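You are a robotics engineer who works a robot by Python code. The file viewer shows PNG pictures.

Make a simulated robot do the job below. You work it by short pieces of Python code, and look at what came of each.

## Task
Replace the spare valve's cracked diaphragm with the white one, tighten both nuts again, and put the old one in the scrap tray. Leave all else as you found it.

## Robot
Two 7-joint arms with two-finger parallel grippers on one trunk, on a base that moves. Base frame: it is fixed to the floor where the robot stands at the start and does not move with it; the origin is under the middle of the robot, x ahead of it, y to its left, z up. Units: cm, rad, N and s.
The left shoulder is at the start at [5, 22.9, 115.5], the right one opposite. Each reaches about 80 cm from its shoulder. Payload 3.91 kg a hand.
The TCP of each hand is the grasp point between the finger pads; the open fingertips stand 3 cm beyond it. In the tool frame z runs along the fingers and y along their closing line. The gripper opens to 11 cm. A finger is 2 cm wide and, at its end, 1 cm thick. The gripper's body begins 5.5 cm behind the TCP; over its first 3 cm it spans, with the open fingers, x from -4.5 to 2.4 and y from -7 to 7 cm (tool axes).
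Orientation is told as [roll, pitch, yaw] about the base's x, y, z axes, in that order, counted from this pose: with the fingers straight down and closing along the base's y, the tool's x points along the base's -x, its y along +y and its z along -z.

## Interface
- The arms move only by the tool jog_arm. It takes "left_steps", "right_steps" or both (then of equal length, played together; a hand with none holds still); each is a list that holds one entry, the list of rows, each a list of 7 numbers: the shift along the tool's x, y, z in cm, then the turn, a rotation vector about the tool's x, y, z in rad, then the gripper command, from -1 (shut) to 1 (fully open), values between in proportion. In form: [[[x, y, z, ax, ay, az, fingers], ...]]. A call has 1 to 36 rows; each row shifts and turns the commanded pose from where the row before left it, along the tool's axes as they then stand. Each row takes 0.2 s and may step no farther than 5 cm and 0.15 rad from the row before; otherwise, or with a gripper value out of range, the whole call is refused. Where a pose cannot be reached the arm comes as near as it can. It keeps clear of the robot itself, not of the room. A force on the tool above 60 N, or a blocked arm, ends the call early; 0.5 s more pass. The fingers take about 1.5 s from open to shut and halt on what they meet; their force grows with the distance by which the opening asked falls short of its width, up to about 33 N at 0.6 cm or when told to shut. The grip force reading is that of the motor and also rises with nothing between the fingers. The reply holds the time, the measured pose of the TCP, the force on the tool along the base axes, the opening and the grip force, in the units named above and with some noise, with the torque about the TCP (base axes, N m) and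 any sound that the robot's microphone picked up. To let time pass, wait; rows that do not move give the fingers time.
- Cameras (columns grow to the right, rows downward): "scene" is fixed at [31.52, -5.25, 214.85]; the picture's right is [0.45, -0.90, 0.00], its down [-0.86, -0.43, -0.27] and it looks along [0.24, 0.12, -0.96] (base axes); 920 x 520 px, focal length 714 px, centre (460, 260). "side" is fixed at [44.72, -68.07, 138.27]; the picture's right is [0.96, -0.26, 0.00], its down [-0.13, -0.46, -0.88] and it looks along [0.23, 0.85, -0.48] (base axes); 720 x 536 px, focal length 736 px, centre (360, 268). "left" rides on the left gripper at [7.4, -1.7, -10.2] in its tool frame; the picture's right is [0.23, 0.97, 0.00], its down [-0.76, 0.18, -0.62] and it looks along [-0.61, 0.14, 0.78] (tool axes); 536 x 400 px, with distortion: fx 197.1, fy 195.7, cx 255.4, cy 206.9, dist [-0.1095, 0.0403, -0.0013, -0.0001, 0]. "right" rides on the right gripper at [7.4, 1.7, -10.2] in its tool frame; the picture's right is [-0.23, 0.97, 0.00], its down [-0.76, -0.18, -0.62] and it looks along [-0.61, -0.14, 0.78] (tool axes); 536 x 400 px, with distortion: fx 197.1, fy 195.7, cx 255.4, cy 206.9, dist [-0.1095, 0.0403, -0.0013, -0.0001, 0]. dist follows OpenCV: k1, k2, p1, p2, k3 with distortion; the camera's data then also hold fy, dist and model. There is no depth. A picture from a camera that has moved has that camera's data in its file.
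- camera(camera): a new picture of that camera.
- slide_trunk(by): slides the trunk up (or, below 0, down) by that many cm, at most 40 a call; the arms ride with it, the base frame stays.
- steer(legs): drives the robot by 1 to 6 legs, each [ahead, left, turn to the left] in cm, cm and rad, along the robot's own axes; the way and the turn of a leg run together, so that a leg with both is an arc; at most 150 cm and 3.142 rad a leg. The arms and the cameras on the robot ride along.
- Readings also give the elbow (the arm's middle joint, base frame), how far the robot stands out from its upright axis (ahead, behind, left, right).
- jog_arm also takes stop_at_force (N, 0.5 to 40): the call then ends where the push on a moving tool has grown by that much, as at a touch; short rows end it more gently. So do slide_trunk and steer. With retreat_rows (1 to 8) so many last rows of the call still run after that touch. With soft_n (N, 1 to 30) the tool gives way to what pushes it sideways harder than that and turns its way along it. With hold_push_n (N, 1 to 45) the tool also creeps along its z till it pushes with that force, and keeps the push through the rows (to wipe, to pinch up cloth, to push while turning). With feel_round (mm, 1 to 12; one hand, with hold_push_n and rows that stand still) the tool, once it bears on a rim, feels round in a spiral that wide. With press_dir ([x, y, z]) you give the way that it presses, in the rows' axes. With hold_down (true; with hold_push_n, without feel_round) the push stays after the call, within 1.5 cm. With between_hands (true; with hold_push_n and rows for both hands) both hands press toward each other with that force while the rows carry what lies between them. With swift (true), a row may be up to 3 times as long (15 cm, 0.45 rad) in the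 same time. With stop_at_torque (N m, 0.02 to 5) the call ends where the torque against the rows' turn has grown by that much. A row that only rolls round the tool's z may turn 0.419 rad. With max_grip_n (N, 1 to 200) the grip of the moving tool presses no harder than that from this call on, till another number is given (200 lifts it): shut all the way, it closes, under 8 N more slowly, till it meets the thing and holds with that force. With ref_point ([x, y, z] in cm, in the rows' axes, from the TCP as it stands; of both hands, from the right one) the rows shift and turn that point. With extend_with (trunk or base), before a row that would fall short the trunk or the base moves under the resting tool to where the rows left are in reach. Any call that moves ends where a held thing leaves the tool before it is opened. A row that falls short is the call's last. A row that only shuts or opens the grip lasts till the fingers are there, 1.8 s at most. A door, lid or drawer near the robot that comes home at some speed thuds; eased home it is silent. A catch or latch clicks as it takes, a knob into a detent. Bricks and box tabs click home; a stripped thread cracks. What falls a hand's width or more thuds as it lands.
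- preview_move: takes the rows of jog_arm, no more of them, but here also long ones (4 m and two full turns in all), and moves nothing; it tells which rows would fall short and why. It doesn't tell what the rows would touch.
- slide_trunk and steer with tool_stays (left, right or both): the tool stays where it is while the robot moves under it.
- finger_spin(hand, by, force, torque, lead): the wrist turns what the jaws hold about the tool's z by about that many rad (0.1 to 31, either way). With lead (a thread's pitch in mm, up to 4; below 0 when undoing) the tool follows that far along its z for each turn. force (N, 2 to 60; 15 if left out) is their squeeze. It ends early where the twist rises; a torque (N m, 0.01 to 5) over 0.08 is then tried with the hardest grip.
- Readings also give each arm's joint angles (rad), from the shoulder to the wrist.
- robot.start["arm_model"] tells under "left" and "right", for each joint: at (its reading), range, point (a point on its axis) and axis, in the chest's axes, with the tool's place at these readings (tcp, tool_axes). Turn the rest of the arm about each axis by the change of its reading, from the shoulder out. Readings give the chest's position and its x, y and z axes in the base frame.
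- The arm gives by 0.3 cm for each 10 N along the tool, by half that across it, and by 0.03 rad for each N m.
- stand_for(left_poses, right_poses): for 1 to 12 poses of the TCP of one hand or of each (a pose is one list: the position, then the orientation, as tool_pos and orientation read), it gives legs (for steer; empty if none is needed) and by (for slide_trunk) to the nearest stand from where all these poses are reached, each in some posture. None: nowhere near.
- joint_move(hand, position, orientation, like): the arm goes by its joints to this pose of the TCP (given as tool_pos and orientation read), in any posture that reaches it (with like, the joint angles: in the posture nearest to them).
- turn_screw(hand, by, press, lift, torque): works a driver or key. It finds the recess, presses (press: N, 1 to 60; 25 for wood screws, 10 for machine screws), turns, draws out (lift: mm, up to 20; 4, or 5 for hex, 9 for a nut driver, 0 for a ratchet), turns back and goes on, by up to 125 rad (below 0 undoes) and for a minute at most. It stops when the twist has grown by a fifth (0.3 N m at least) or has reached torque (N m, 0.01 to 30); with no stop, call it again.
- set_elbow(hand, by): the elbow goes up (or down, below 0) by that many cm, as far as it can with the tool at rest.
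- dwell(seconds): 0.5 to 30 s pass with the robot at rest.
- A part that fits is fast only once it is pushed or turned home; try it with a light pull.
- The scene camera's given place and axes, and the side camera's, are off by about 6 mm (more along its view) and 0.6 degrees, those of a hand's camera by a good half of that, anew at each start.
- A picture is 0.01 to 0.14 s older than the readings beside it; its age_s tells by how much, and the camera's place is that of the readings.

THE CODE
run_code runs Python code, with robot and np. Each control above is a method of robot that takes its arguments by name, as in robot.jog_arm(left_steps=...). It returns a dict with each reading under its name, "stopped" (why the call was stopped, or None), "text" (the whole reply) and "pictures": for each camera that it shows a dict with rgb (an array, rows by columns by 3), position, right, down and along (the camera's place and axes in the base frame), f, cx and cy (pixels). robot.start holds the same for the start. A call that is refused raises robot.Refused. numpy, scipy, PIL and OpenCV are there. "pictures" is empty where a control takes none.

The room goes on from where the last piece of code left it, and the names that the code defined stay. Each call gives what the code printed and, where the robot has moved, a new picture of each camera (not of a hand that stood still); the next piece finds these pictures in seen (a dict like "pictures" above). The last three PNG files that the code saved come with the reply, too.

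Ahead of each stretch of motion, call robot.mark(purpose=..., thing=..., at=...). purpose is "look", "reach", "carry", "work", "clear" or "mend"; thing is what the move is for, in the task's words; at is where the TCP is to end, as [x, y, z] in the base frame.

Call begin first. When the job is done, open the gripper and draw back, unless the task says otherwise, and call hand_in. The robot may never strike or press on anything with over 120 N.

Request:
begin()

```text
The code runs in /workdir/runs/start0.
t: 0.0
left_tool_pos: [46.53, 27.03, 104.74]
left_orientation: [0.002, 0.0, -0.001]
left_force: [0.2, 1.4, -0.1]
left_torque: [-0.02, 0.03, -0.01]
left_grip_width: 11.0
left_grip_force: 0.0
left_joint angles: [1.312, 0.857, -0.951, 1.733, 1.461, -2.011, 0.798]
left_elbow: [26.09, 45.22, 111.41]
right_tool_pos: [33.46, -11.1, 106.87]
right_orientation: [0.001, 0.001, 0.001]
right_force: [-0.1, 0.0, 0.3]
right_torque: [-0.04, -0.01, -0.02]
right_grip_width: 11.0
right_grip_force: 0.0
right_joint angles: [1.475, 0.588, -1.089, 2.154, -1.395, 1.97, -1.56]
right_elbow: [31.65, -38.65, 113.89]
trunk travel left (down, up): [-37.5, 12.8]
robot x, y, heading: [-0.13, 0.28, -0.003]
stands out: [51.4, 29.5, 52.6, 45.5]
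chest position: [0.06, 0.13, 115.57]
chest axes: [[1.0, 0.0, 0.0], [0.0, 1.0, 0.0], [0.0, 0.0, 1.0]]
at 0 s; pictures: scene, right, left, side
```

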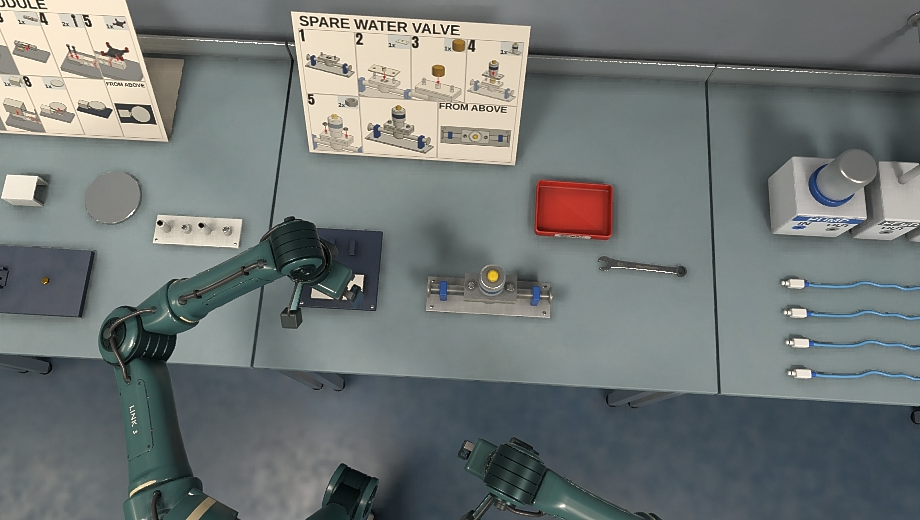

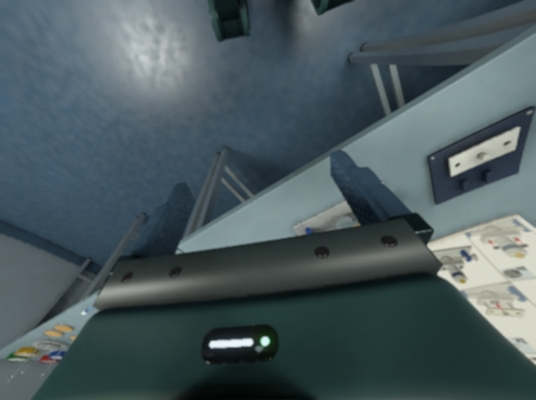

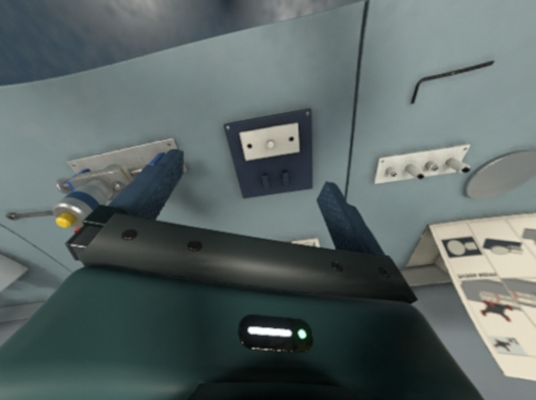

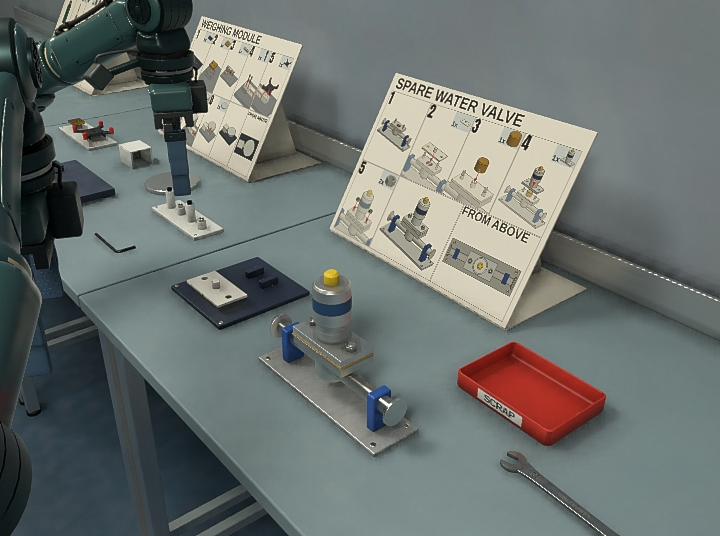

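```python
from PIL import Image
import cv2, json
print(robot.start.keys())
P=robot.start['pictures']
for k,v in P.items():
    print(k,{a:(b if a!='rgb' else b.shape) for a,b in v.items()})
def crop(pic,box,s,name):
    im=Image.fromarray(pic['rgb'] if isinstance(pic,dict) else pic).crop(box)
    im=im.resize((int(im.width*s),int(im.height*s)),Image.BICUBIC); im.save(name)
crop(P['scene'],(280,0,540,175),5,'a.png')
crop(P['side'],(325,60,605,335),4.5,'b.png')
crop(P['side'],(160,240,440,470),5,'c.png')
print(robot.start['arm_model'])
```

```text
dict_keys(['stopped', 'text', 't', 'left_tool_pos', 'left_orientation', 'left_force', 'left_torque', 'left_grip_width', 'left_grip_force', 'left_joint angles', 'left_elbow', 'right_tool_pos', 'right_orientation', 'right_force', 'right_torque', 'right_grip_width', 'right_grip_force', 'right_joint angles', 'right_elbow', 'trunk travel left (down, up)', 'robot x, y, heading', 'stands out', 'chest position', 'chest axes', 'pictures', 'arm_model'])
scene {'position': array([ 31.52,  -5.25, 214.85]), 'right': array([ 0.4458, -0.8952,  0.    ]), 'down': array([-0.8618, -0.4291, -0.2705]), 'along': array([ 0.2421,  0.1206, -0.9627]), 'f': 714.3, 'cx': 460.0, 'cy': 260.0, 'age_s': 0.034, 'rgb': (520, 920, 3)}
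right {'position': array([ 26.17,  -9.45, 116.97]), 'right': array([ 2.279e-01,  9.737e-01, -1.000e-04]), 'down': array([ 0.7614, -0.1782,  0.6234]), 'along': array([ 0.6069, -0.1421, -0.7819]), 'f': 197.1, 'cx': 255.4, 'cy': 206.9, 'fy': 195.7, 'dist': array([-1.095e-01,  4.030e-02, -1.300e-03, -1.000e-04,  0.000e+00]), 'model': 'radial', 'age_s': 0.048, 'rgb': (400, 536, 3)}
left {'position': array([ 39.18,  25.39, 114.79]), 'right': array([-2.274e-01,  9.738e-01, -5.000e-04]), 'down': array([0.7613, 0.1781, 0.6235]), 'along': array([ 0.6072,  0.1413, -0.7818]), 'f': 197.1, 'cx': 255.4, 'cy': 206.9, 'fy': 195.7, 'dist': array([-1.095e-01,  4.030e-02, -1.300e-03, -1.000e-04,  0.000e+00]), 'model': 'radial', 'age_s': 0.019, 'rgb': (400, 536, 3)}
side {'position': array([ 44.72, -68.07, 138.27]), 'right': array([ 0.9643, -0.2648,  0.    ]), 'down': array([-0.1262, -0.4597, -0.879 ]), 'along': array([ 0.2327,  0.8477, -0.4767]), 'f': 736.3, 'cx': 360.0, 'cy': 268.0, 'age_s': 0.051, 'rgb': (536, 720, 3)}
{'left': {'at': [1.31249, 0.85696, -0.9519, 1.73224, 1.46014, -2.0101, 0.79831], 'range': [[-1.15192, 2.96706], [-0.40143, 2.56563], [-2.56563, 2.56563], [0.03491, 2.51327], [-2.86234, 2.86234], [-2.00713, 2.00713], [-3.00197, 3.00197]], 'point': [[5.0, 16.46, 0.0], [5.0, 22.9, 0.0], [10.89, 29.93, -1.56], [26.11, 45.27, -4.38], [33.66, 40.37, -0.5], [46.56, 27.15, 8.18], [46.56, 27.15, 2.68]], 'axis': [[0.0, -1.0, 0.0], [0.2555, 0.0, 0.9668], [-0.633, -0.7559, 0.1673], [0.2158, -0.3798, -0.8995], [-0.632, 0.6479, -0.4252], [-0.7159, -0.6982, 0.0003], [0.0003, 0.0001, 1.0]], 'slides': [False, False, False, False, False, False, False], 'tcp': [46.55, 27.15, -10.82], 'tool_axes': [[-1.0, -0.0005, 0.0003], [-0.0005, 1.0, -0.0001], [-0.0003, -0.0001, -1.0]]}, 'right': {'at': [1.47411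, 0.58853, -1.08891, 2.15321, -1.39522, 1.971, -1.5605], 'range': [[-1.15192, 2.96706], [-0.40143, 2.56563], [-2.56563, 2.56563], [0.03491, 2.51327], [-2.86234, 2.86234], [-2.00713, 2.00713], [-3.00197, 3.00197]], 'point': [[5.0, -16.46, 0.0], [5.0, -22.9, 0.0], [12.7, -28.06, -0.75], [31.73, -38.63, -1.66], [33.62, -29.91, 2.4], [33.43, -11.12, 10.35], [33.43, -11.12, 4.85]], 'axis': [[0.0, -1.0, 0.0], [-0.0966, 0.0, -0.9953], [0.8279, -0.5551, -0.0803], [-0.1705, -0.3856, 0.9068], [-0.0091, 0.9208, 0.3898], [-0.9999, -0.01, 0.0004], [-0.0004, 0.0002, -1.0]], 'slides': [False, False, False, False, False, False, False], 'tcp': [33.42, -11.12, -8.65], 'tool_axes': [[-1.0, 0.0002, 0.0004], [0.0002, 1.0, 0.0002], [-0.0004, 0.0002, -1.0]]}}
at 0 s; pictures: a.png, b.png, c.png
```

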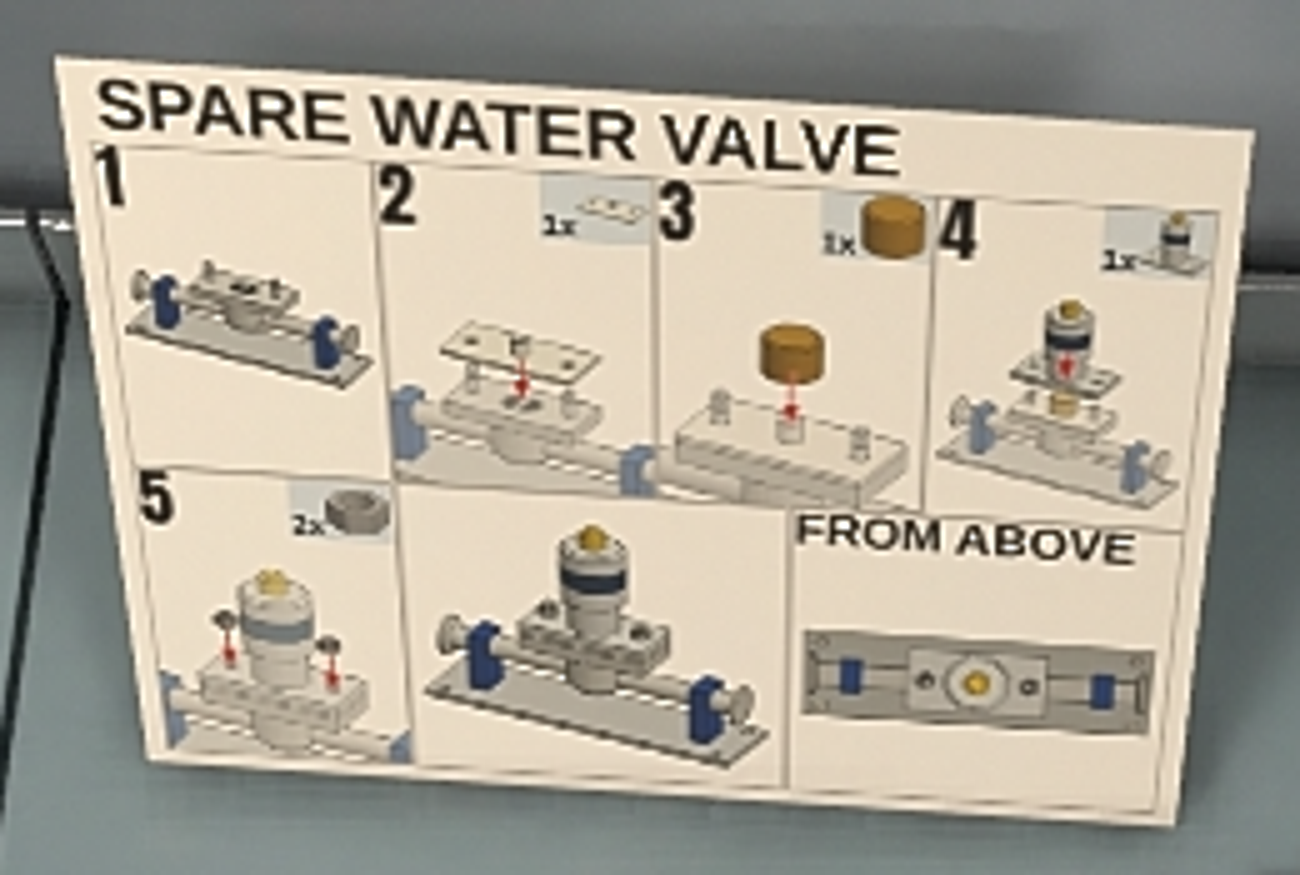

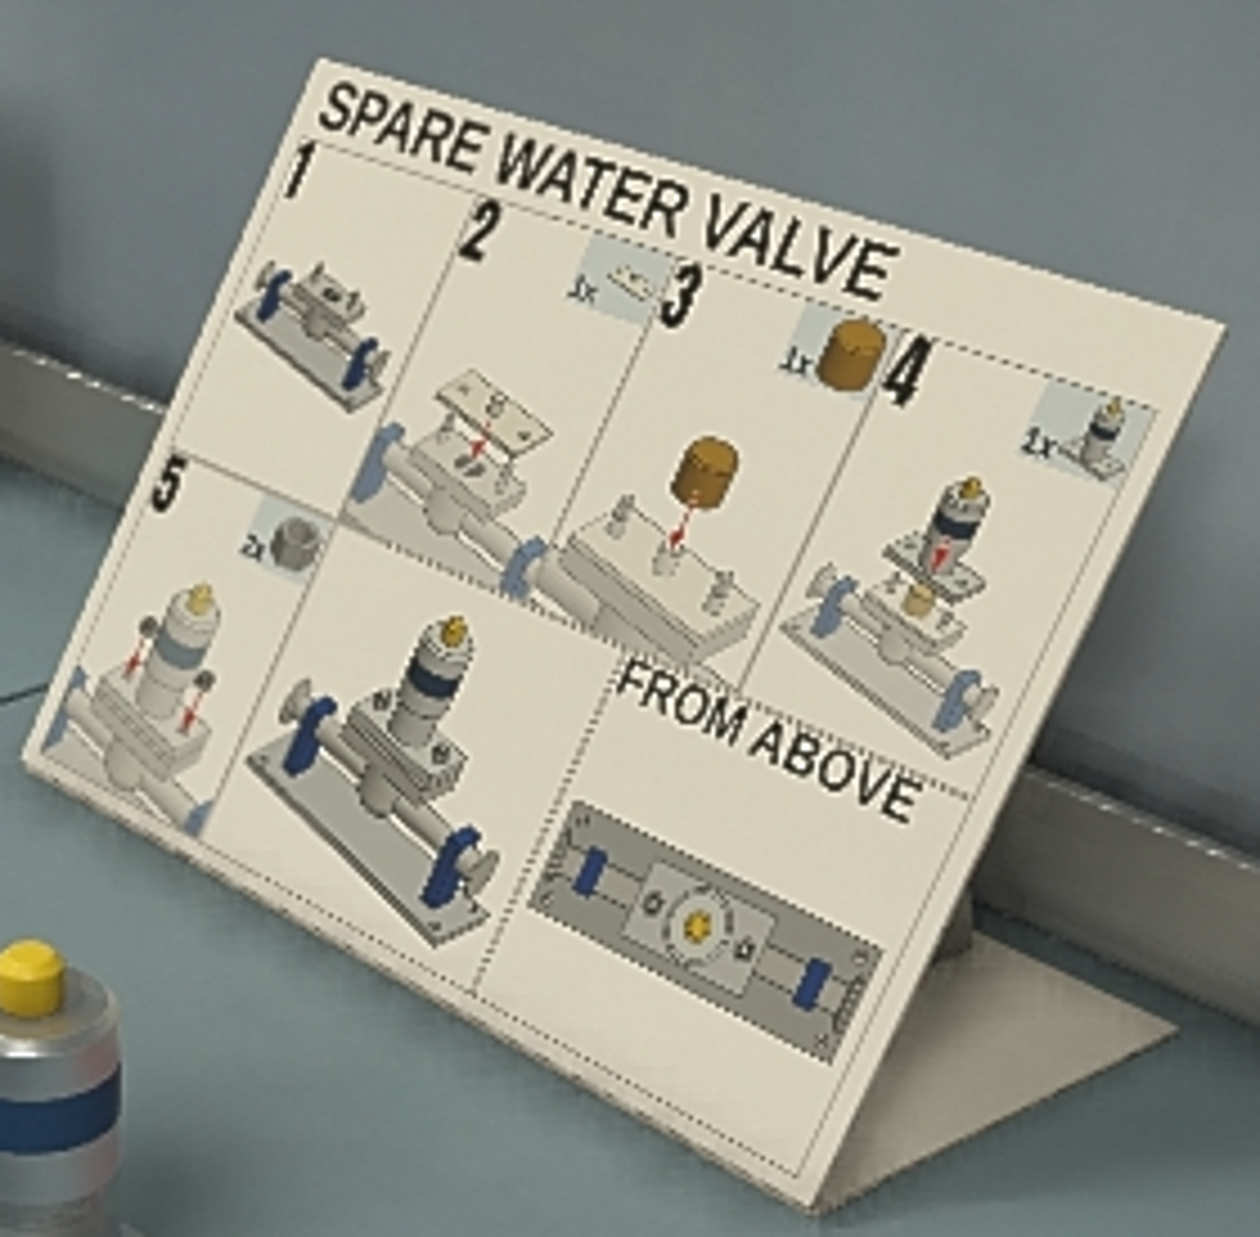

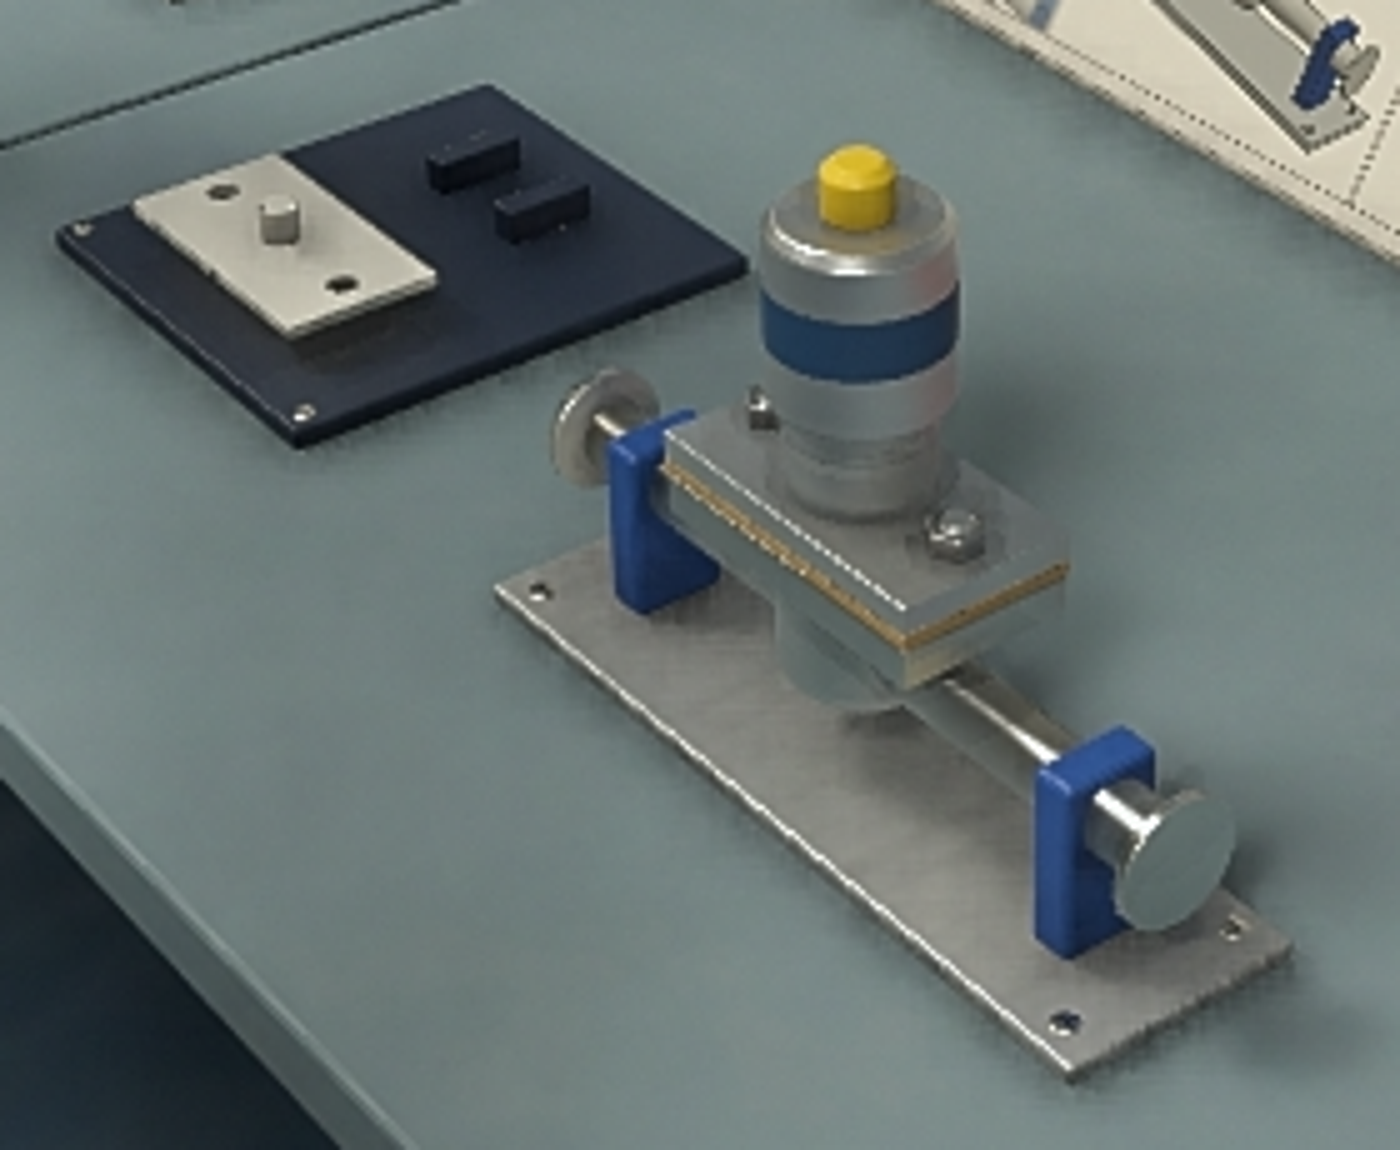

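```python
def avg(cam,n=8):
    ps=[robot.camera(camera=cam)['pictures'][cam] for i in range(n)]
    p=dict(ps[-1]); p['rgb']=np.clip(np.mean([q['rgb'].astype(float) for q in ps],0),0,255).round().astype(np.uint8)
    for k in ['position','right','down','along']:
        p[k]=np.mean([q[k] for q in ps],0)
    return p
S0=avg('scene');D0=avg('side');L0=avg('left');R0=avg('right')
def crop(pic,box,s,name,grid=None):
    im=Image.fromarray(pic['rgb'] if isinstance(pic,dict) else pic).crop(box)
    im=im.resize((int(im.width*s),int(im.height*s)),Image.LANCZOS)
    if grid:
        from PIL import ImageDraw
        d=ImageDraw.Draw(im)
        for x in range((box[0]//grid+1)*grid,box[2],grid):
            X=(x-box[0]+.5)*s; d.line([(X,0),(X,8)],fill=(255,255,0)); d.text((X+2,8),str(x),fill=(255,255,0))
        for y in range((box[1]//grid+1)*grid,box[3],grid):
            Y=(y-box[1]+.5)*s; d.line([(0,Y),(8,Y)],fill=(255,255,0)); d.text((10,Y-5),str(y),fill=(255,255,0))
    im.save(name)
crop(S0,(415,245,565,335),9,'a.png',10)
crop(S0,(580,230,710,300),10,'b.png',10)
crop(D0,(480,430,640,536),8,'c.png',10)
print(robot.camera(camera='side')['text'])
```

```text
taken
at 0 s; pictures: a.png, b.png, c.png
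```

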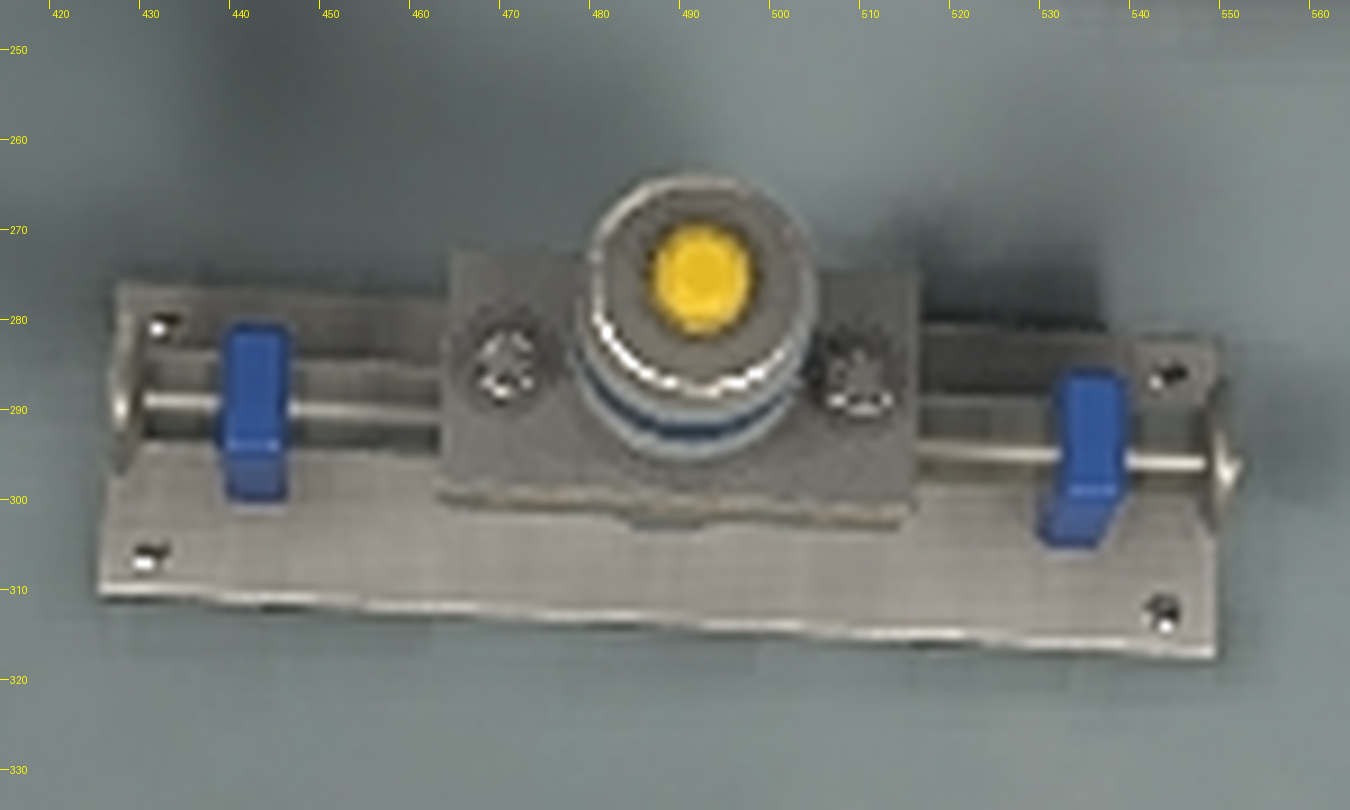

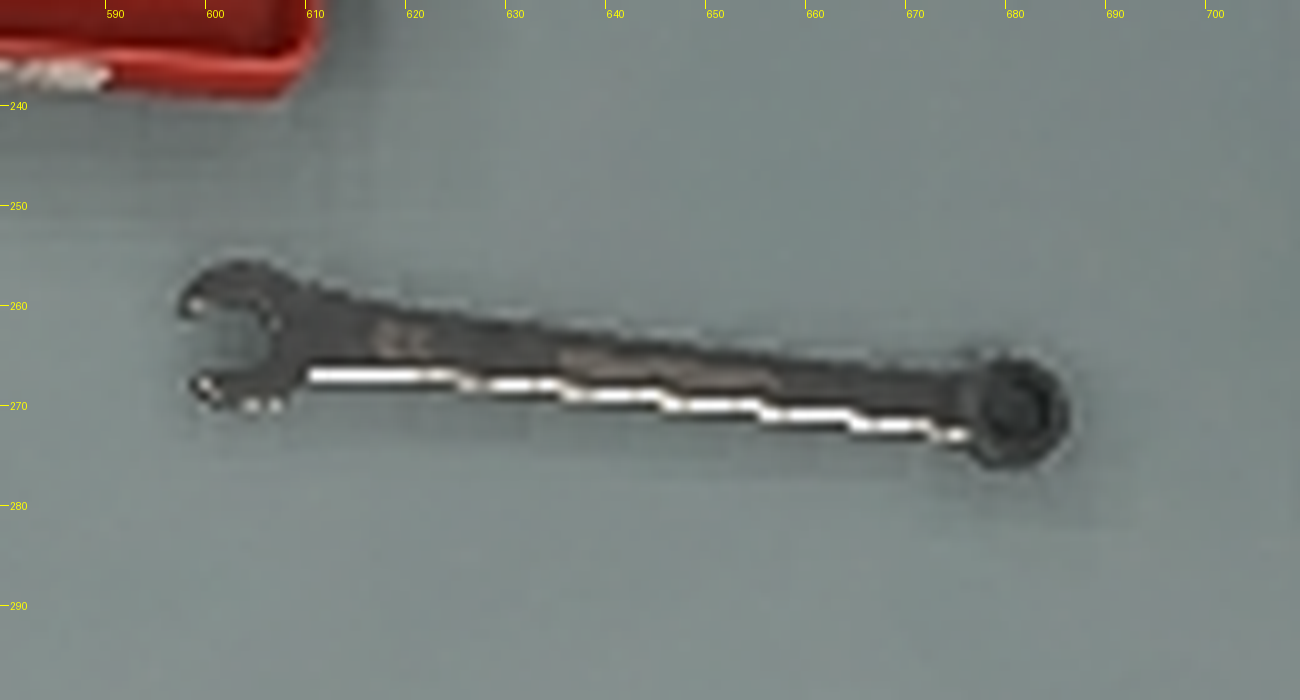

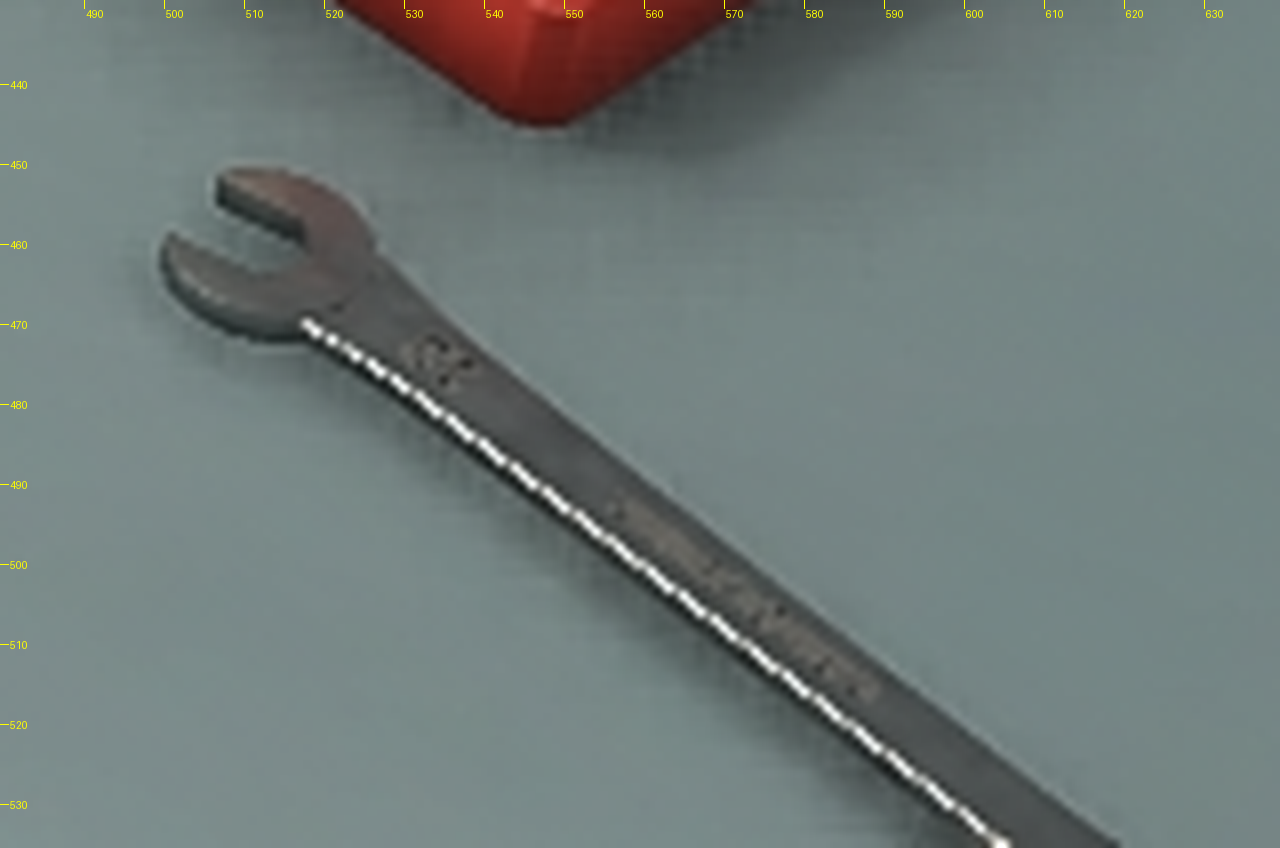

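```python
crop(D0,(250,260,430,460),6.5,'a.png',10)
crop(L0,(0,120,200,260),7,'b.png',10)
crop(L0,(215,95,325,205),10,'c.png',10)
```

```text
at 0 s; pictures: a.png, b.png, c.png
```

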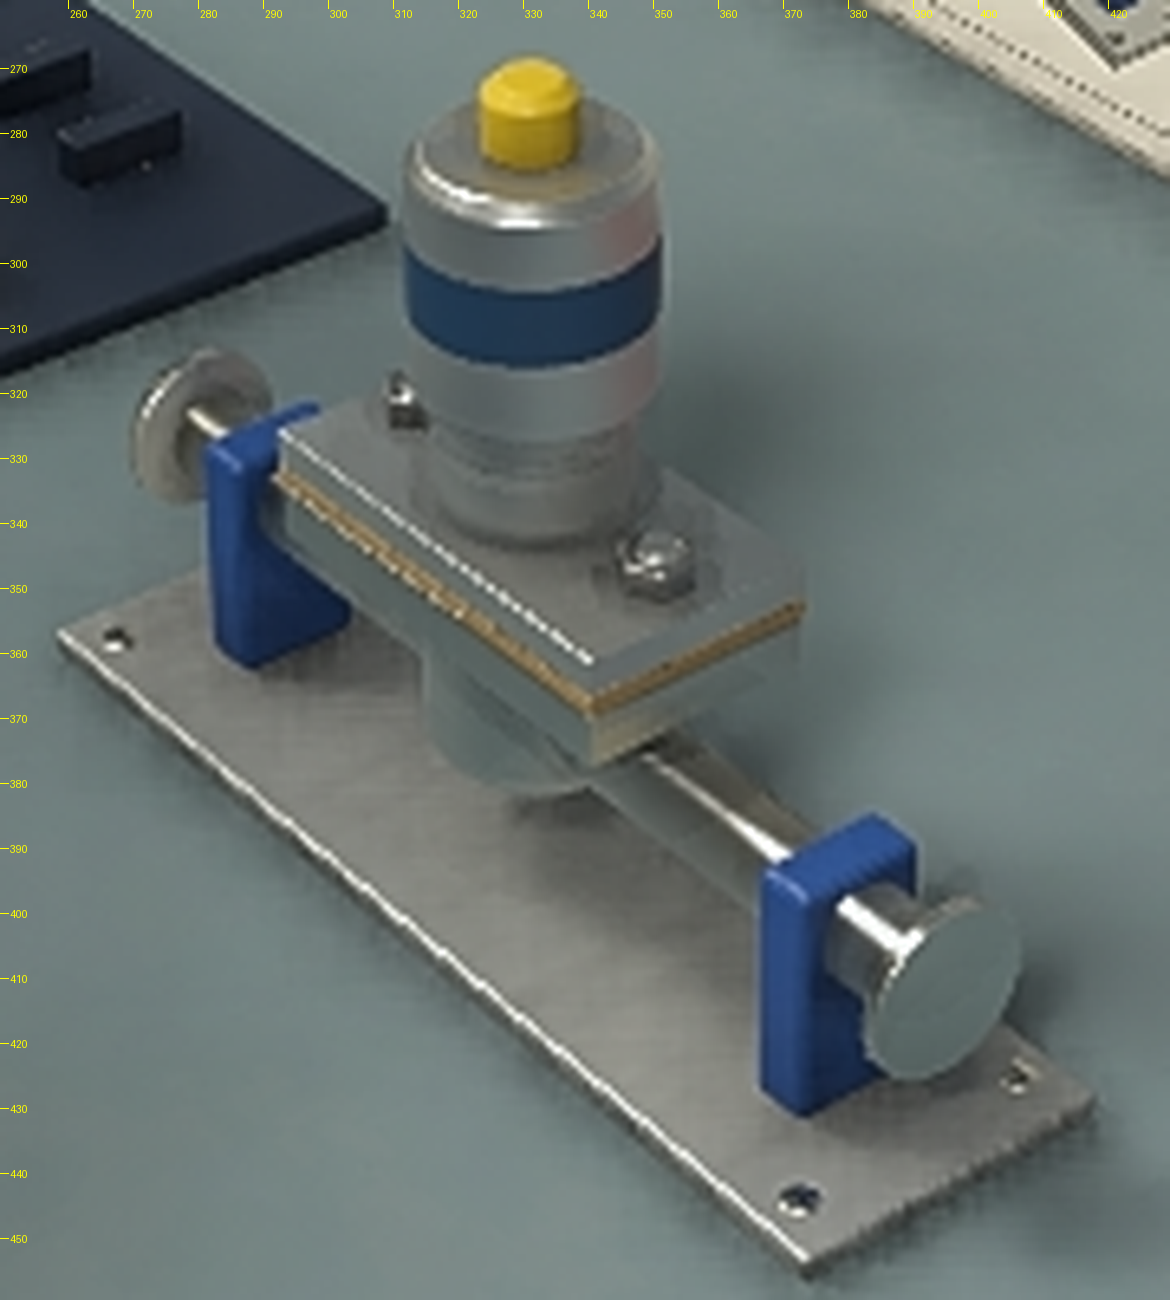

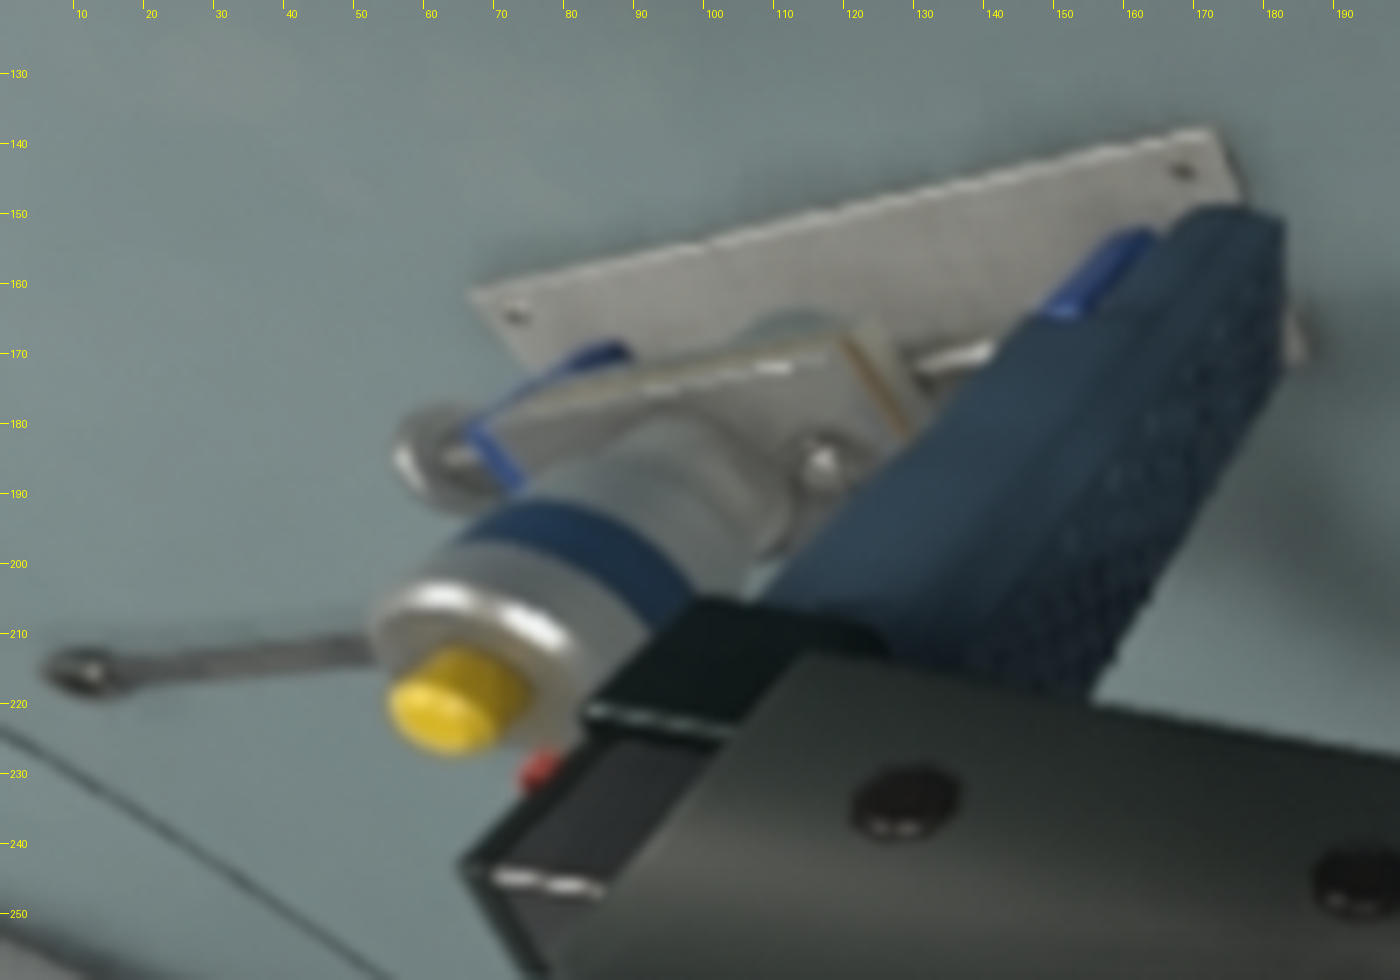

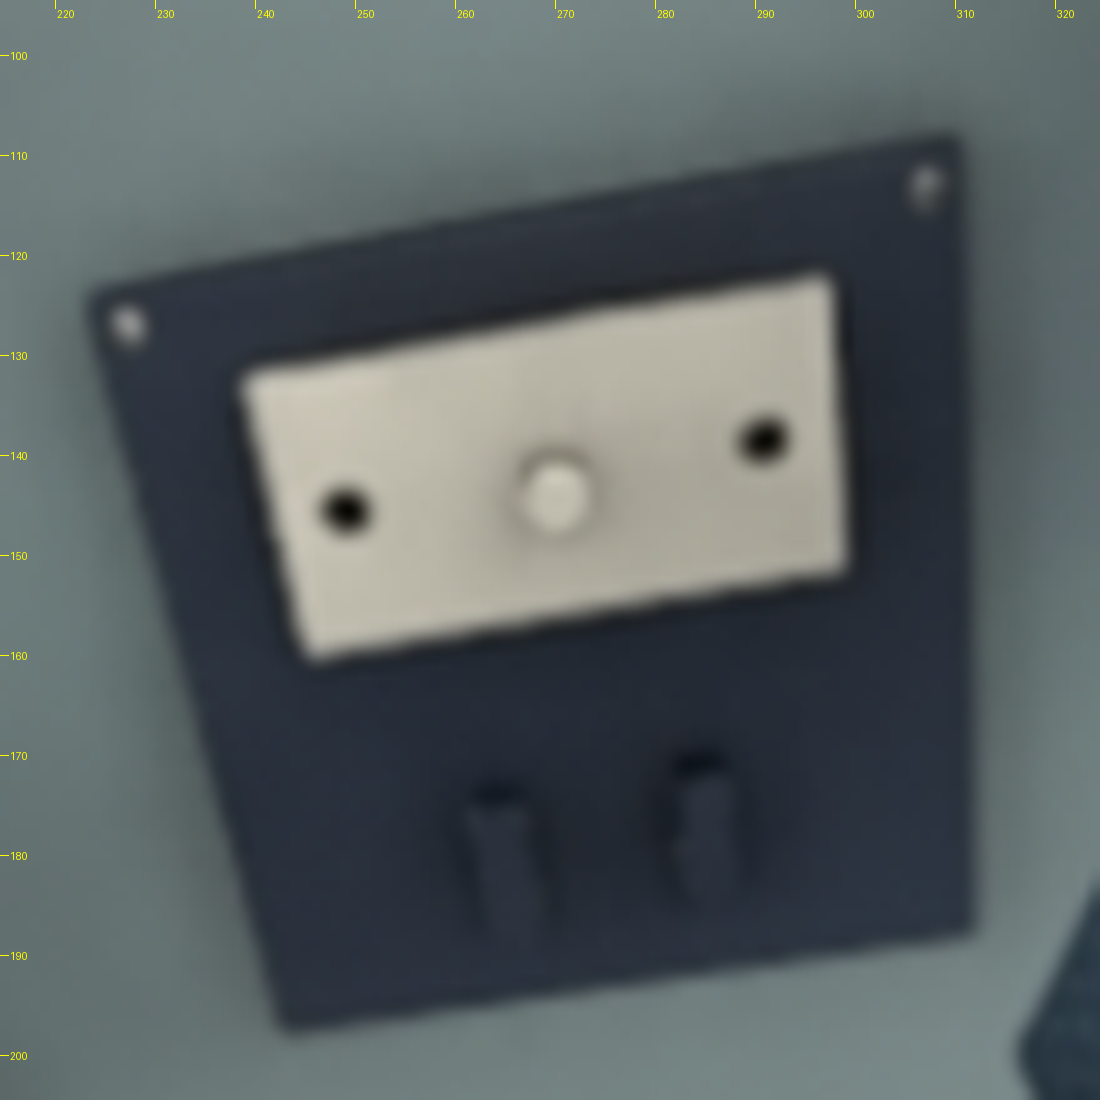

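```python
from scipy.spatial.transform import Rotation as Rot
from scipy.optimize import least_squares
np.set_printoptions(precision=3,suppress=True,linewidth=160)
def camR(p):
    M=np.array([p['right'],p['down'],p['along']],float)
    u,s,vt=np.linalg.svd(M); return u@vt
def proj(p,X):
    X=np.atleast_2d(np.array(X,float)); c=(X-p['position'])@camR(p).T
    x=c[:,0]/c[:,2];y=c[:,1]/c[:,2]
    if 'dist' in p:
        k1,k2,p1,p2,k3=p['dist'];r2=x*x+y*y;d=1+k1*r2+k2*r2*r2+k3*r2**3
        x,y=x*d+2*p1*x*y+p2*(r2+2*x*x), y*d+p1*(r2+2*y*y)+2*p2*x*y
    return np.stack([p['cx']+p['f']*x,p['cy']+p.get('fy',p['f'])*y],1)
def ray(p,uv):
    x=(uv[0]-p['cx'])/p['f'];y=(uv[1]-p['cy'])/p.get('fy',p['f'])
    if 'dist' in p:
        x0,y0=x,y;k1,k2,p1,p2,k3=p['dist']
        for i in range(50):
            r2=x*x+y*y;d=1+k1*r2+k2*r2*r2+k3*r2**3
            x,y=(x0-2*p1*x*y-p2*(r2+2*x*x))/d,(y0-p1*(r2+2*y*y)-2*p2*x*y)/d
    v=camR(p).T@np.array([x,y,1]);return v/np.linalg.norm(v)
def onz(p,uv,z):
    v=ray(p,uv);return p['position']+v*(z-p['position'][2])/v[2]
def tri(obs):
    A=np.zeros((3,3));b=np.zeros(3)
    for p,uv in obs:
        v=ray(p,uv);M=np.eye(3)-np.outer(v,v);A+=M;b+=M@p['position']
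    X=np.linalg.solve(A,b)
    return X,[ (proj(p,X)[0]-uv).round(1) for p,uv in obs]
pts={
'bNL':[(S0,(425.4,310.3)),(D0,(258.4,356.7)),(L0,(172.8,137.8))],
'bNR':[(S0,(549.6,317.3)),(D0,(373.8,453.7)),(L0,(66.4,161.4))],
'bFR':[(S0,(550.1,282.1)),(D0,(418,428.4))],
'hNL':[(S0,(431.2,306.3)),(D0,(267.5,357.8)),(L0,(168.5,143.9))],
'hNR':[(S0,(543.7,312.4)),(D0,(372.4,444)),(L0,(73.4,164.8))],
'hFR':[(S0,(544.2,286.2)),(D0,(406.3,425.2))],
'yel':[(S0,(492.4,275.1)),(D0,(331,271.8)),(L0,(62.4,221.6))],
'sR':[(S0,(510.1,287.0)),(D0,(350.3,343.3))],
'sL':[(S0,(470.7,284.9)),(L0,(117,185.2))],
'fNL':[(S0,(463.4,298.7)),(D0,(292.7,325.7))],
'fNR':[(S0,(516.3,301.2)),(D0,(340.9,361.5))],
'fFR':[(S0,(516.7,274.5)),(D0,(373.3,346.4))],
'wj1':[(S0,(597.5,260.5)),(D0,(506.5,452))],
'wj2':[(S0,(598.5,267.2)),(D0,(500.5,458.3))],
'dh1':[(D0,(228,296.3)),(L0,(248.7,145))],
'dh2':[(D0,(204.2,277.8)),(L0,(290.4,138))],
'dst':[(D0,(215.4,281)),(L0,(269.7,143.6))],
}
for k,o in pts.items():
    print(k,*tri(o), '| SD', tri(o[:2])[0])
```

```text
bNL [53.331 13.448 80.855] [array([-2.1, -1. ]), array([2.3, 0.3]), array([-2.1, -1.9])] | SD [53.113 12.929 81.358]
bNR [62.9   -8.31  80.516] [array([-2.1, -1.8]), array([1.5, 1.9]), array([-2.7, -1.2])] | SD [62.576 -8.793 81.306]
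bFR [68.82  -6.01  81.216] [array([-0.2,  0.4]), array([ 0.7, -0.2])] | SD [68.82  -6.01  81.216]
hNL [54.498 12.748 81.003] [array([-1.9, -0.9]), array([ 2.7, -0.1]), array([-1.9, -2.2])] | SD [54.257 12.287 81.415]
hNR [63.191 -6.918 80.73 ] [array([-2. , -1.7]), array([1.9, 1.4]), array([-2.6, -1.4])] | SD [62.863 -7.39  81.443]
hFR [67.567 -5.337 81.406] [array([-0.1,  0.2]), array([ 0.3, -0.1])] | SD [67.567 -5.337 81.406]
yel [61.169  3.898 97.357] [array([-2.8, -1.5]), array([1.1, 3.2]), array([-4.8,  0.5])] | SD [60.924  3.298 98.137]
sR [62.314  0.078 90.26 ] [array([-0.1,  0.2]), array([ 0.3, -0.1])] | SD [62.314  0.078 90.26 ]
sL [60.146  6.872 88.466] [array([-0.2, -1.2]), array([-0.8, -1.2])] | SD [60.146  6.872 88.466]
fNL [56.814  6.69  89.479] [array([-0.1,  0.2]), array([ 0.4, -0.1])] | SD [56.814  6.69  89.479]
fNR [60.655 -2.007 89.457] [array([-0.1,  0.1]), array([ 0.2, -0.1])] | SD [60.655 -2.007 89.457]
fFR [65.124  0.05  89.354] [array([-0.3,  0.4]), array([ 0.8, -0.2])] | SD [65.124  0.05  89.354]
wj1 [ 76.883 -12.458  81.331] [array([-0.1,  0.1]), array([ 0.2, -0.1])] | SD [ 76.883 -12.458  81.331]
wj2 [ 75.783 -13.18   81.309] [array([ 0.1, -0.1]), array([-0.2,  0. ])] | SD [ 75.783 -13.18   81.309]
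dh1 [50.922 26.995 83.081] [array([ 1.6, -0.9]), array([ 0.1, -1.6])] | SD [50.922 26.995 83.081]
dh2 [48.075 33.271 83.252] [array([ 1.9, -1. ]), array([ 0.3, -2.1])] | SD [48.075 33.271 83.252]
dst [49.506 30.137 84.168] [array([ 1.6, -0.9]), array([ 0.1, -1.8])] | SD [49.506 30.137 84.168]
at 0 s; pictures: none, as the robot has not moved
```

```python
def bright(p,g=0.6):
    return (255*(p['rgb']/255.)**g).astype(np.uint8)
crop(bright(D0),(110,40,230,210),7,'a.png',10)
crop(bright(R0),(100,130,460,320),4,'b.png',20)
crop(bright(D0),(0,280,100,430),7,'c.png',10)
for uv in [(250,367),(718,393),(535,180),(612,184),(610,236),(535,233),(680.8,270.3),(603,263.5),(308,153),(516,165),(381,231),(377,309),(299,307)]:
    print(uv,onz(S0,uv,81))
```

```text
(250, 367) [29.116 37.375 81.   ]
(718, 393) [ 63.58  -42.592  81.   ]
(535, 180) [86.85   5.468 81.   ]
(612, 184) [92.955 -8.723 81.   ]
(610, 236) [ 82.706 -12.684  81.   ]
(535, 233) [76.699  0.768 81.   ]
(680.8, 270.3) [ 82.406 -27.724  81.   ]
(603, 263.5) [ 76.94 -13.68  81.  ]
(308, 153) [71.632 49.231 81.   ]
(516, 165) [88.091 10.274 81.   ]
(381, 231) [63.559 28.083 81.   ]
(377, 309) [49.417 21.372 81.   ]
(299, 307) [43.116 34.9   81.   ]
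at 0 s; pictures: a.png, b.png, c.png
```

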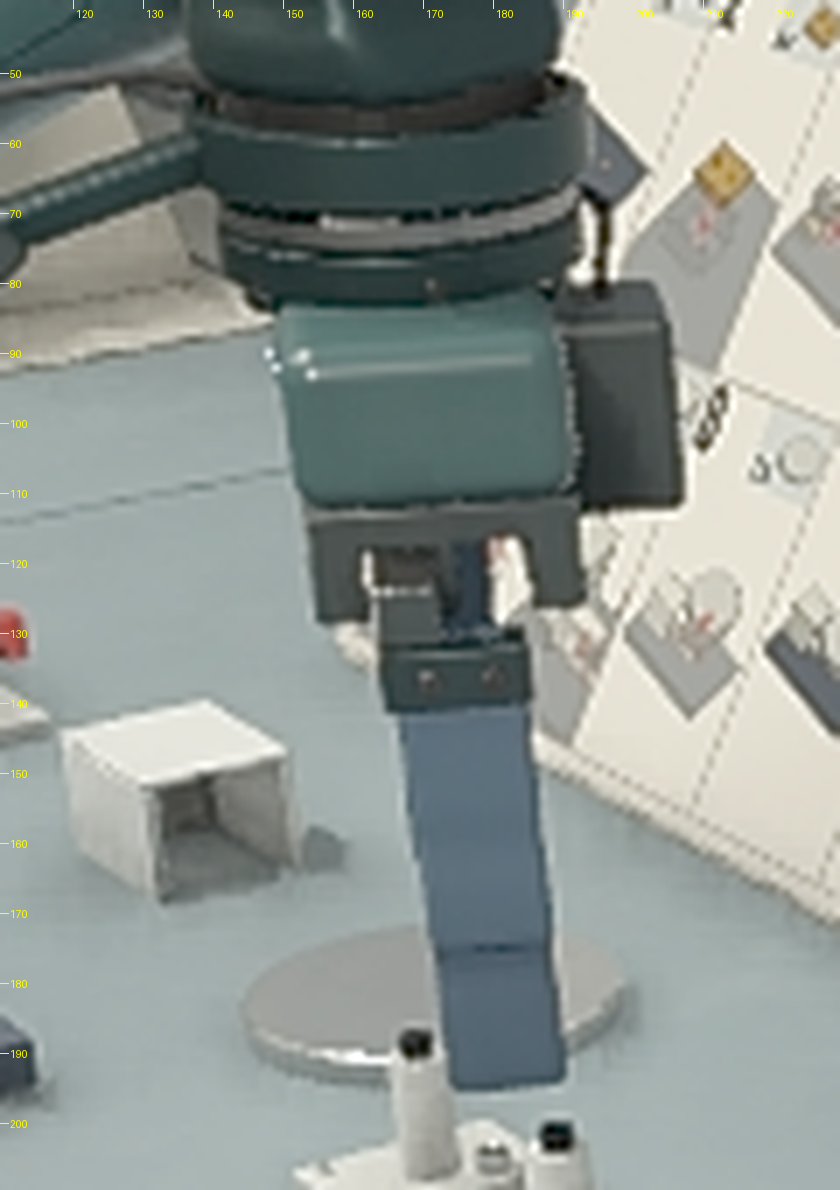

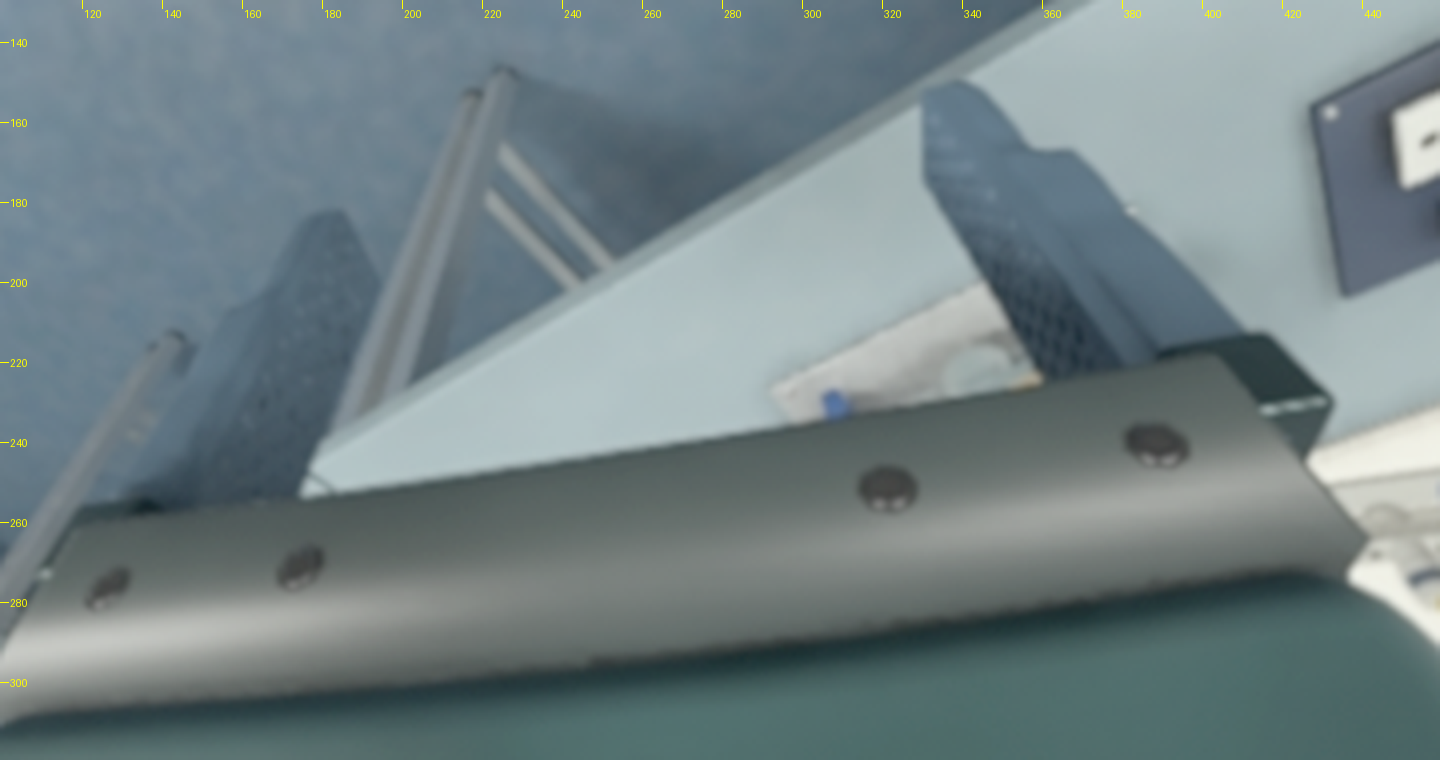

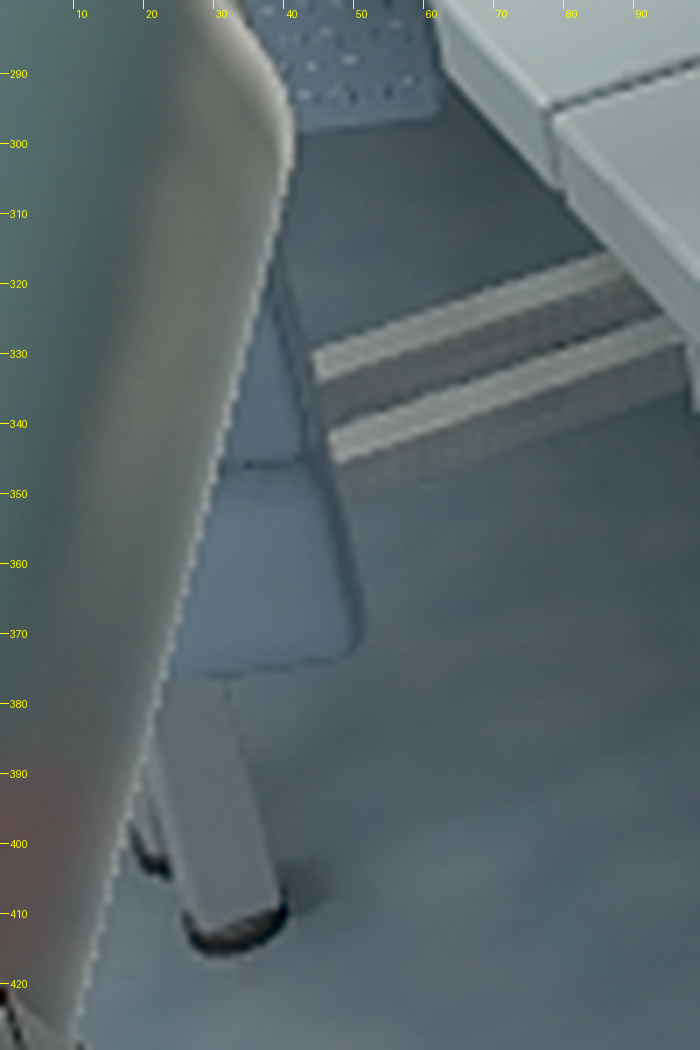

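```python
crop(bright(S0),(230,350,720,520),2.8,'a.png',20)
crop(bright(R0),(120,0,536,170),3.2,'b.png',20)
TH=np.radians(23.5); V0=np.array([61.0,3.4,0])
ex=np.array([np.cos(TH),np.sin(TH),0]);ey=np.array([-np.sin(TH),np.cos(TH),0]);ez=np.array([0,0,1.])
def T(a,b,z): return V0+a*ex+b*ey+z*ez
def Ti(X): d=np.array(X)-V0; return np.array([d@ex,d@ey,d[2]])
for z in [20,40,60,80]:
    print(z,onz(S0,(352,465),z),onz(R0,(232,40),z))
d90=np.pi/2
Lp=[list(T(0,3.9,92.6))+[0,0,TH-d90],list(T(0,-3.9,92.6))+[0,0,TH+d90],list(T(0,29,86))+[0,0,TH-d90],list(T(17.5,-14.5,87))+[0,0,TH-d90],list(T(0,0,108))+[0,0,TH]]
Rp=[list(T(6.5,-29,84))+[0,0,TH-d90],list(T(-8.5,3.5,92.6))+[0,0,TH-np.pi],list(T(-8.5,-3.5,92.6))+[0,0,TH-np.pi]]
r=robot.stand_for(left_poses=[[float(x) for x in p] for p in Lp],right_poses=[[float(x) for x in p] for p in Rp]);print(r)
```

```text
20 [17.922 19.619 20.   ] [ 18.069 -16.901  20.   ]
40 [19.318 17.066 40.   ] [ 19.74  -15.364  40.   ]
60 [20.713 14.514 60.   ] [ 21.411 -13.827  60.   ]
80 [22.109 11.961 80.   ] [ 23.081 -12.291  80.   ]
{'stopped': None, 'text': 'legs: [[30.0, -15.0, 0.0]]\nby: 0.0', 'legs': [[30.0, -15.0, 0.0]], 'by': 0.0, 'pictures': {}}
at 0 s; pictures: scene, side, a.png, b.png
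```

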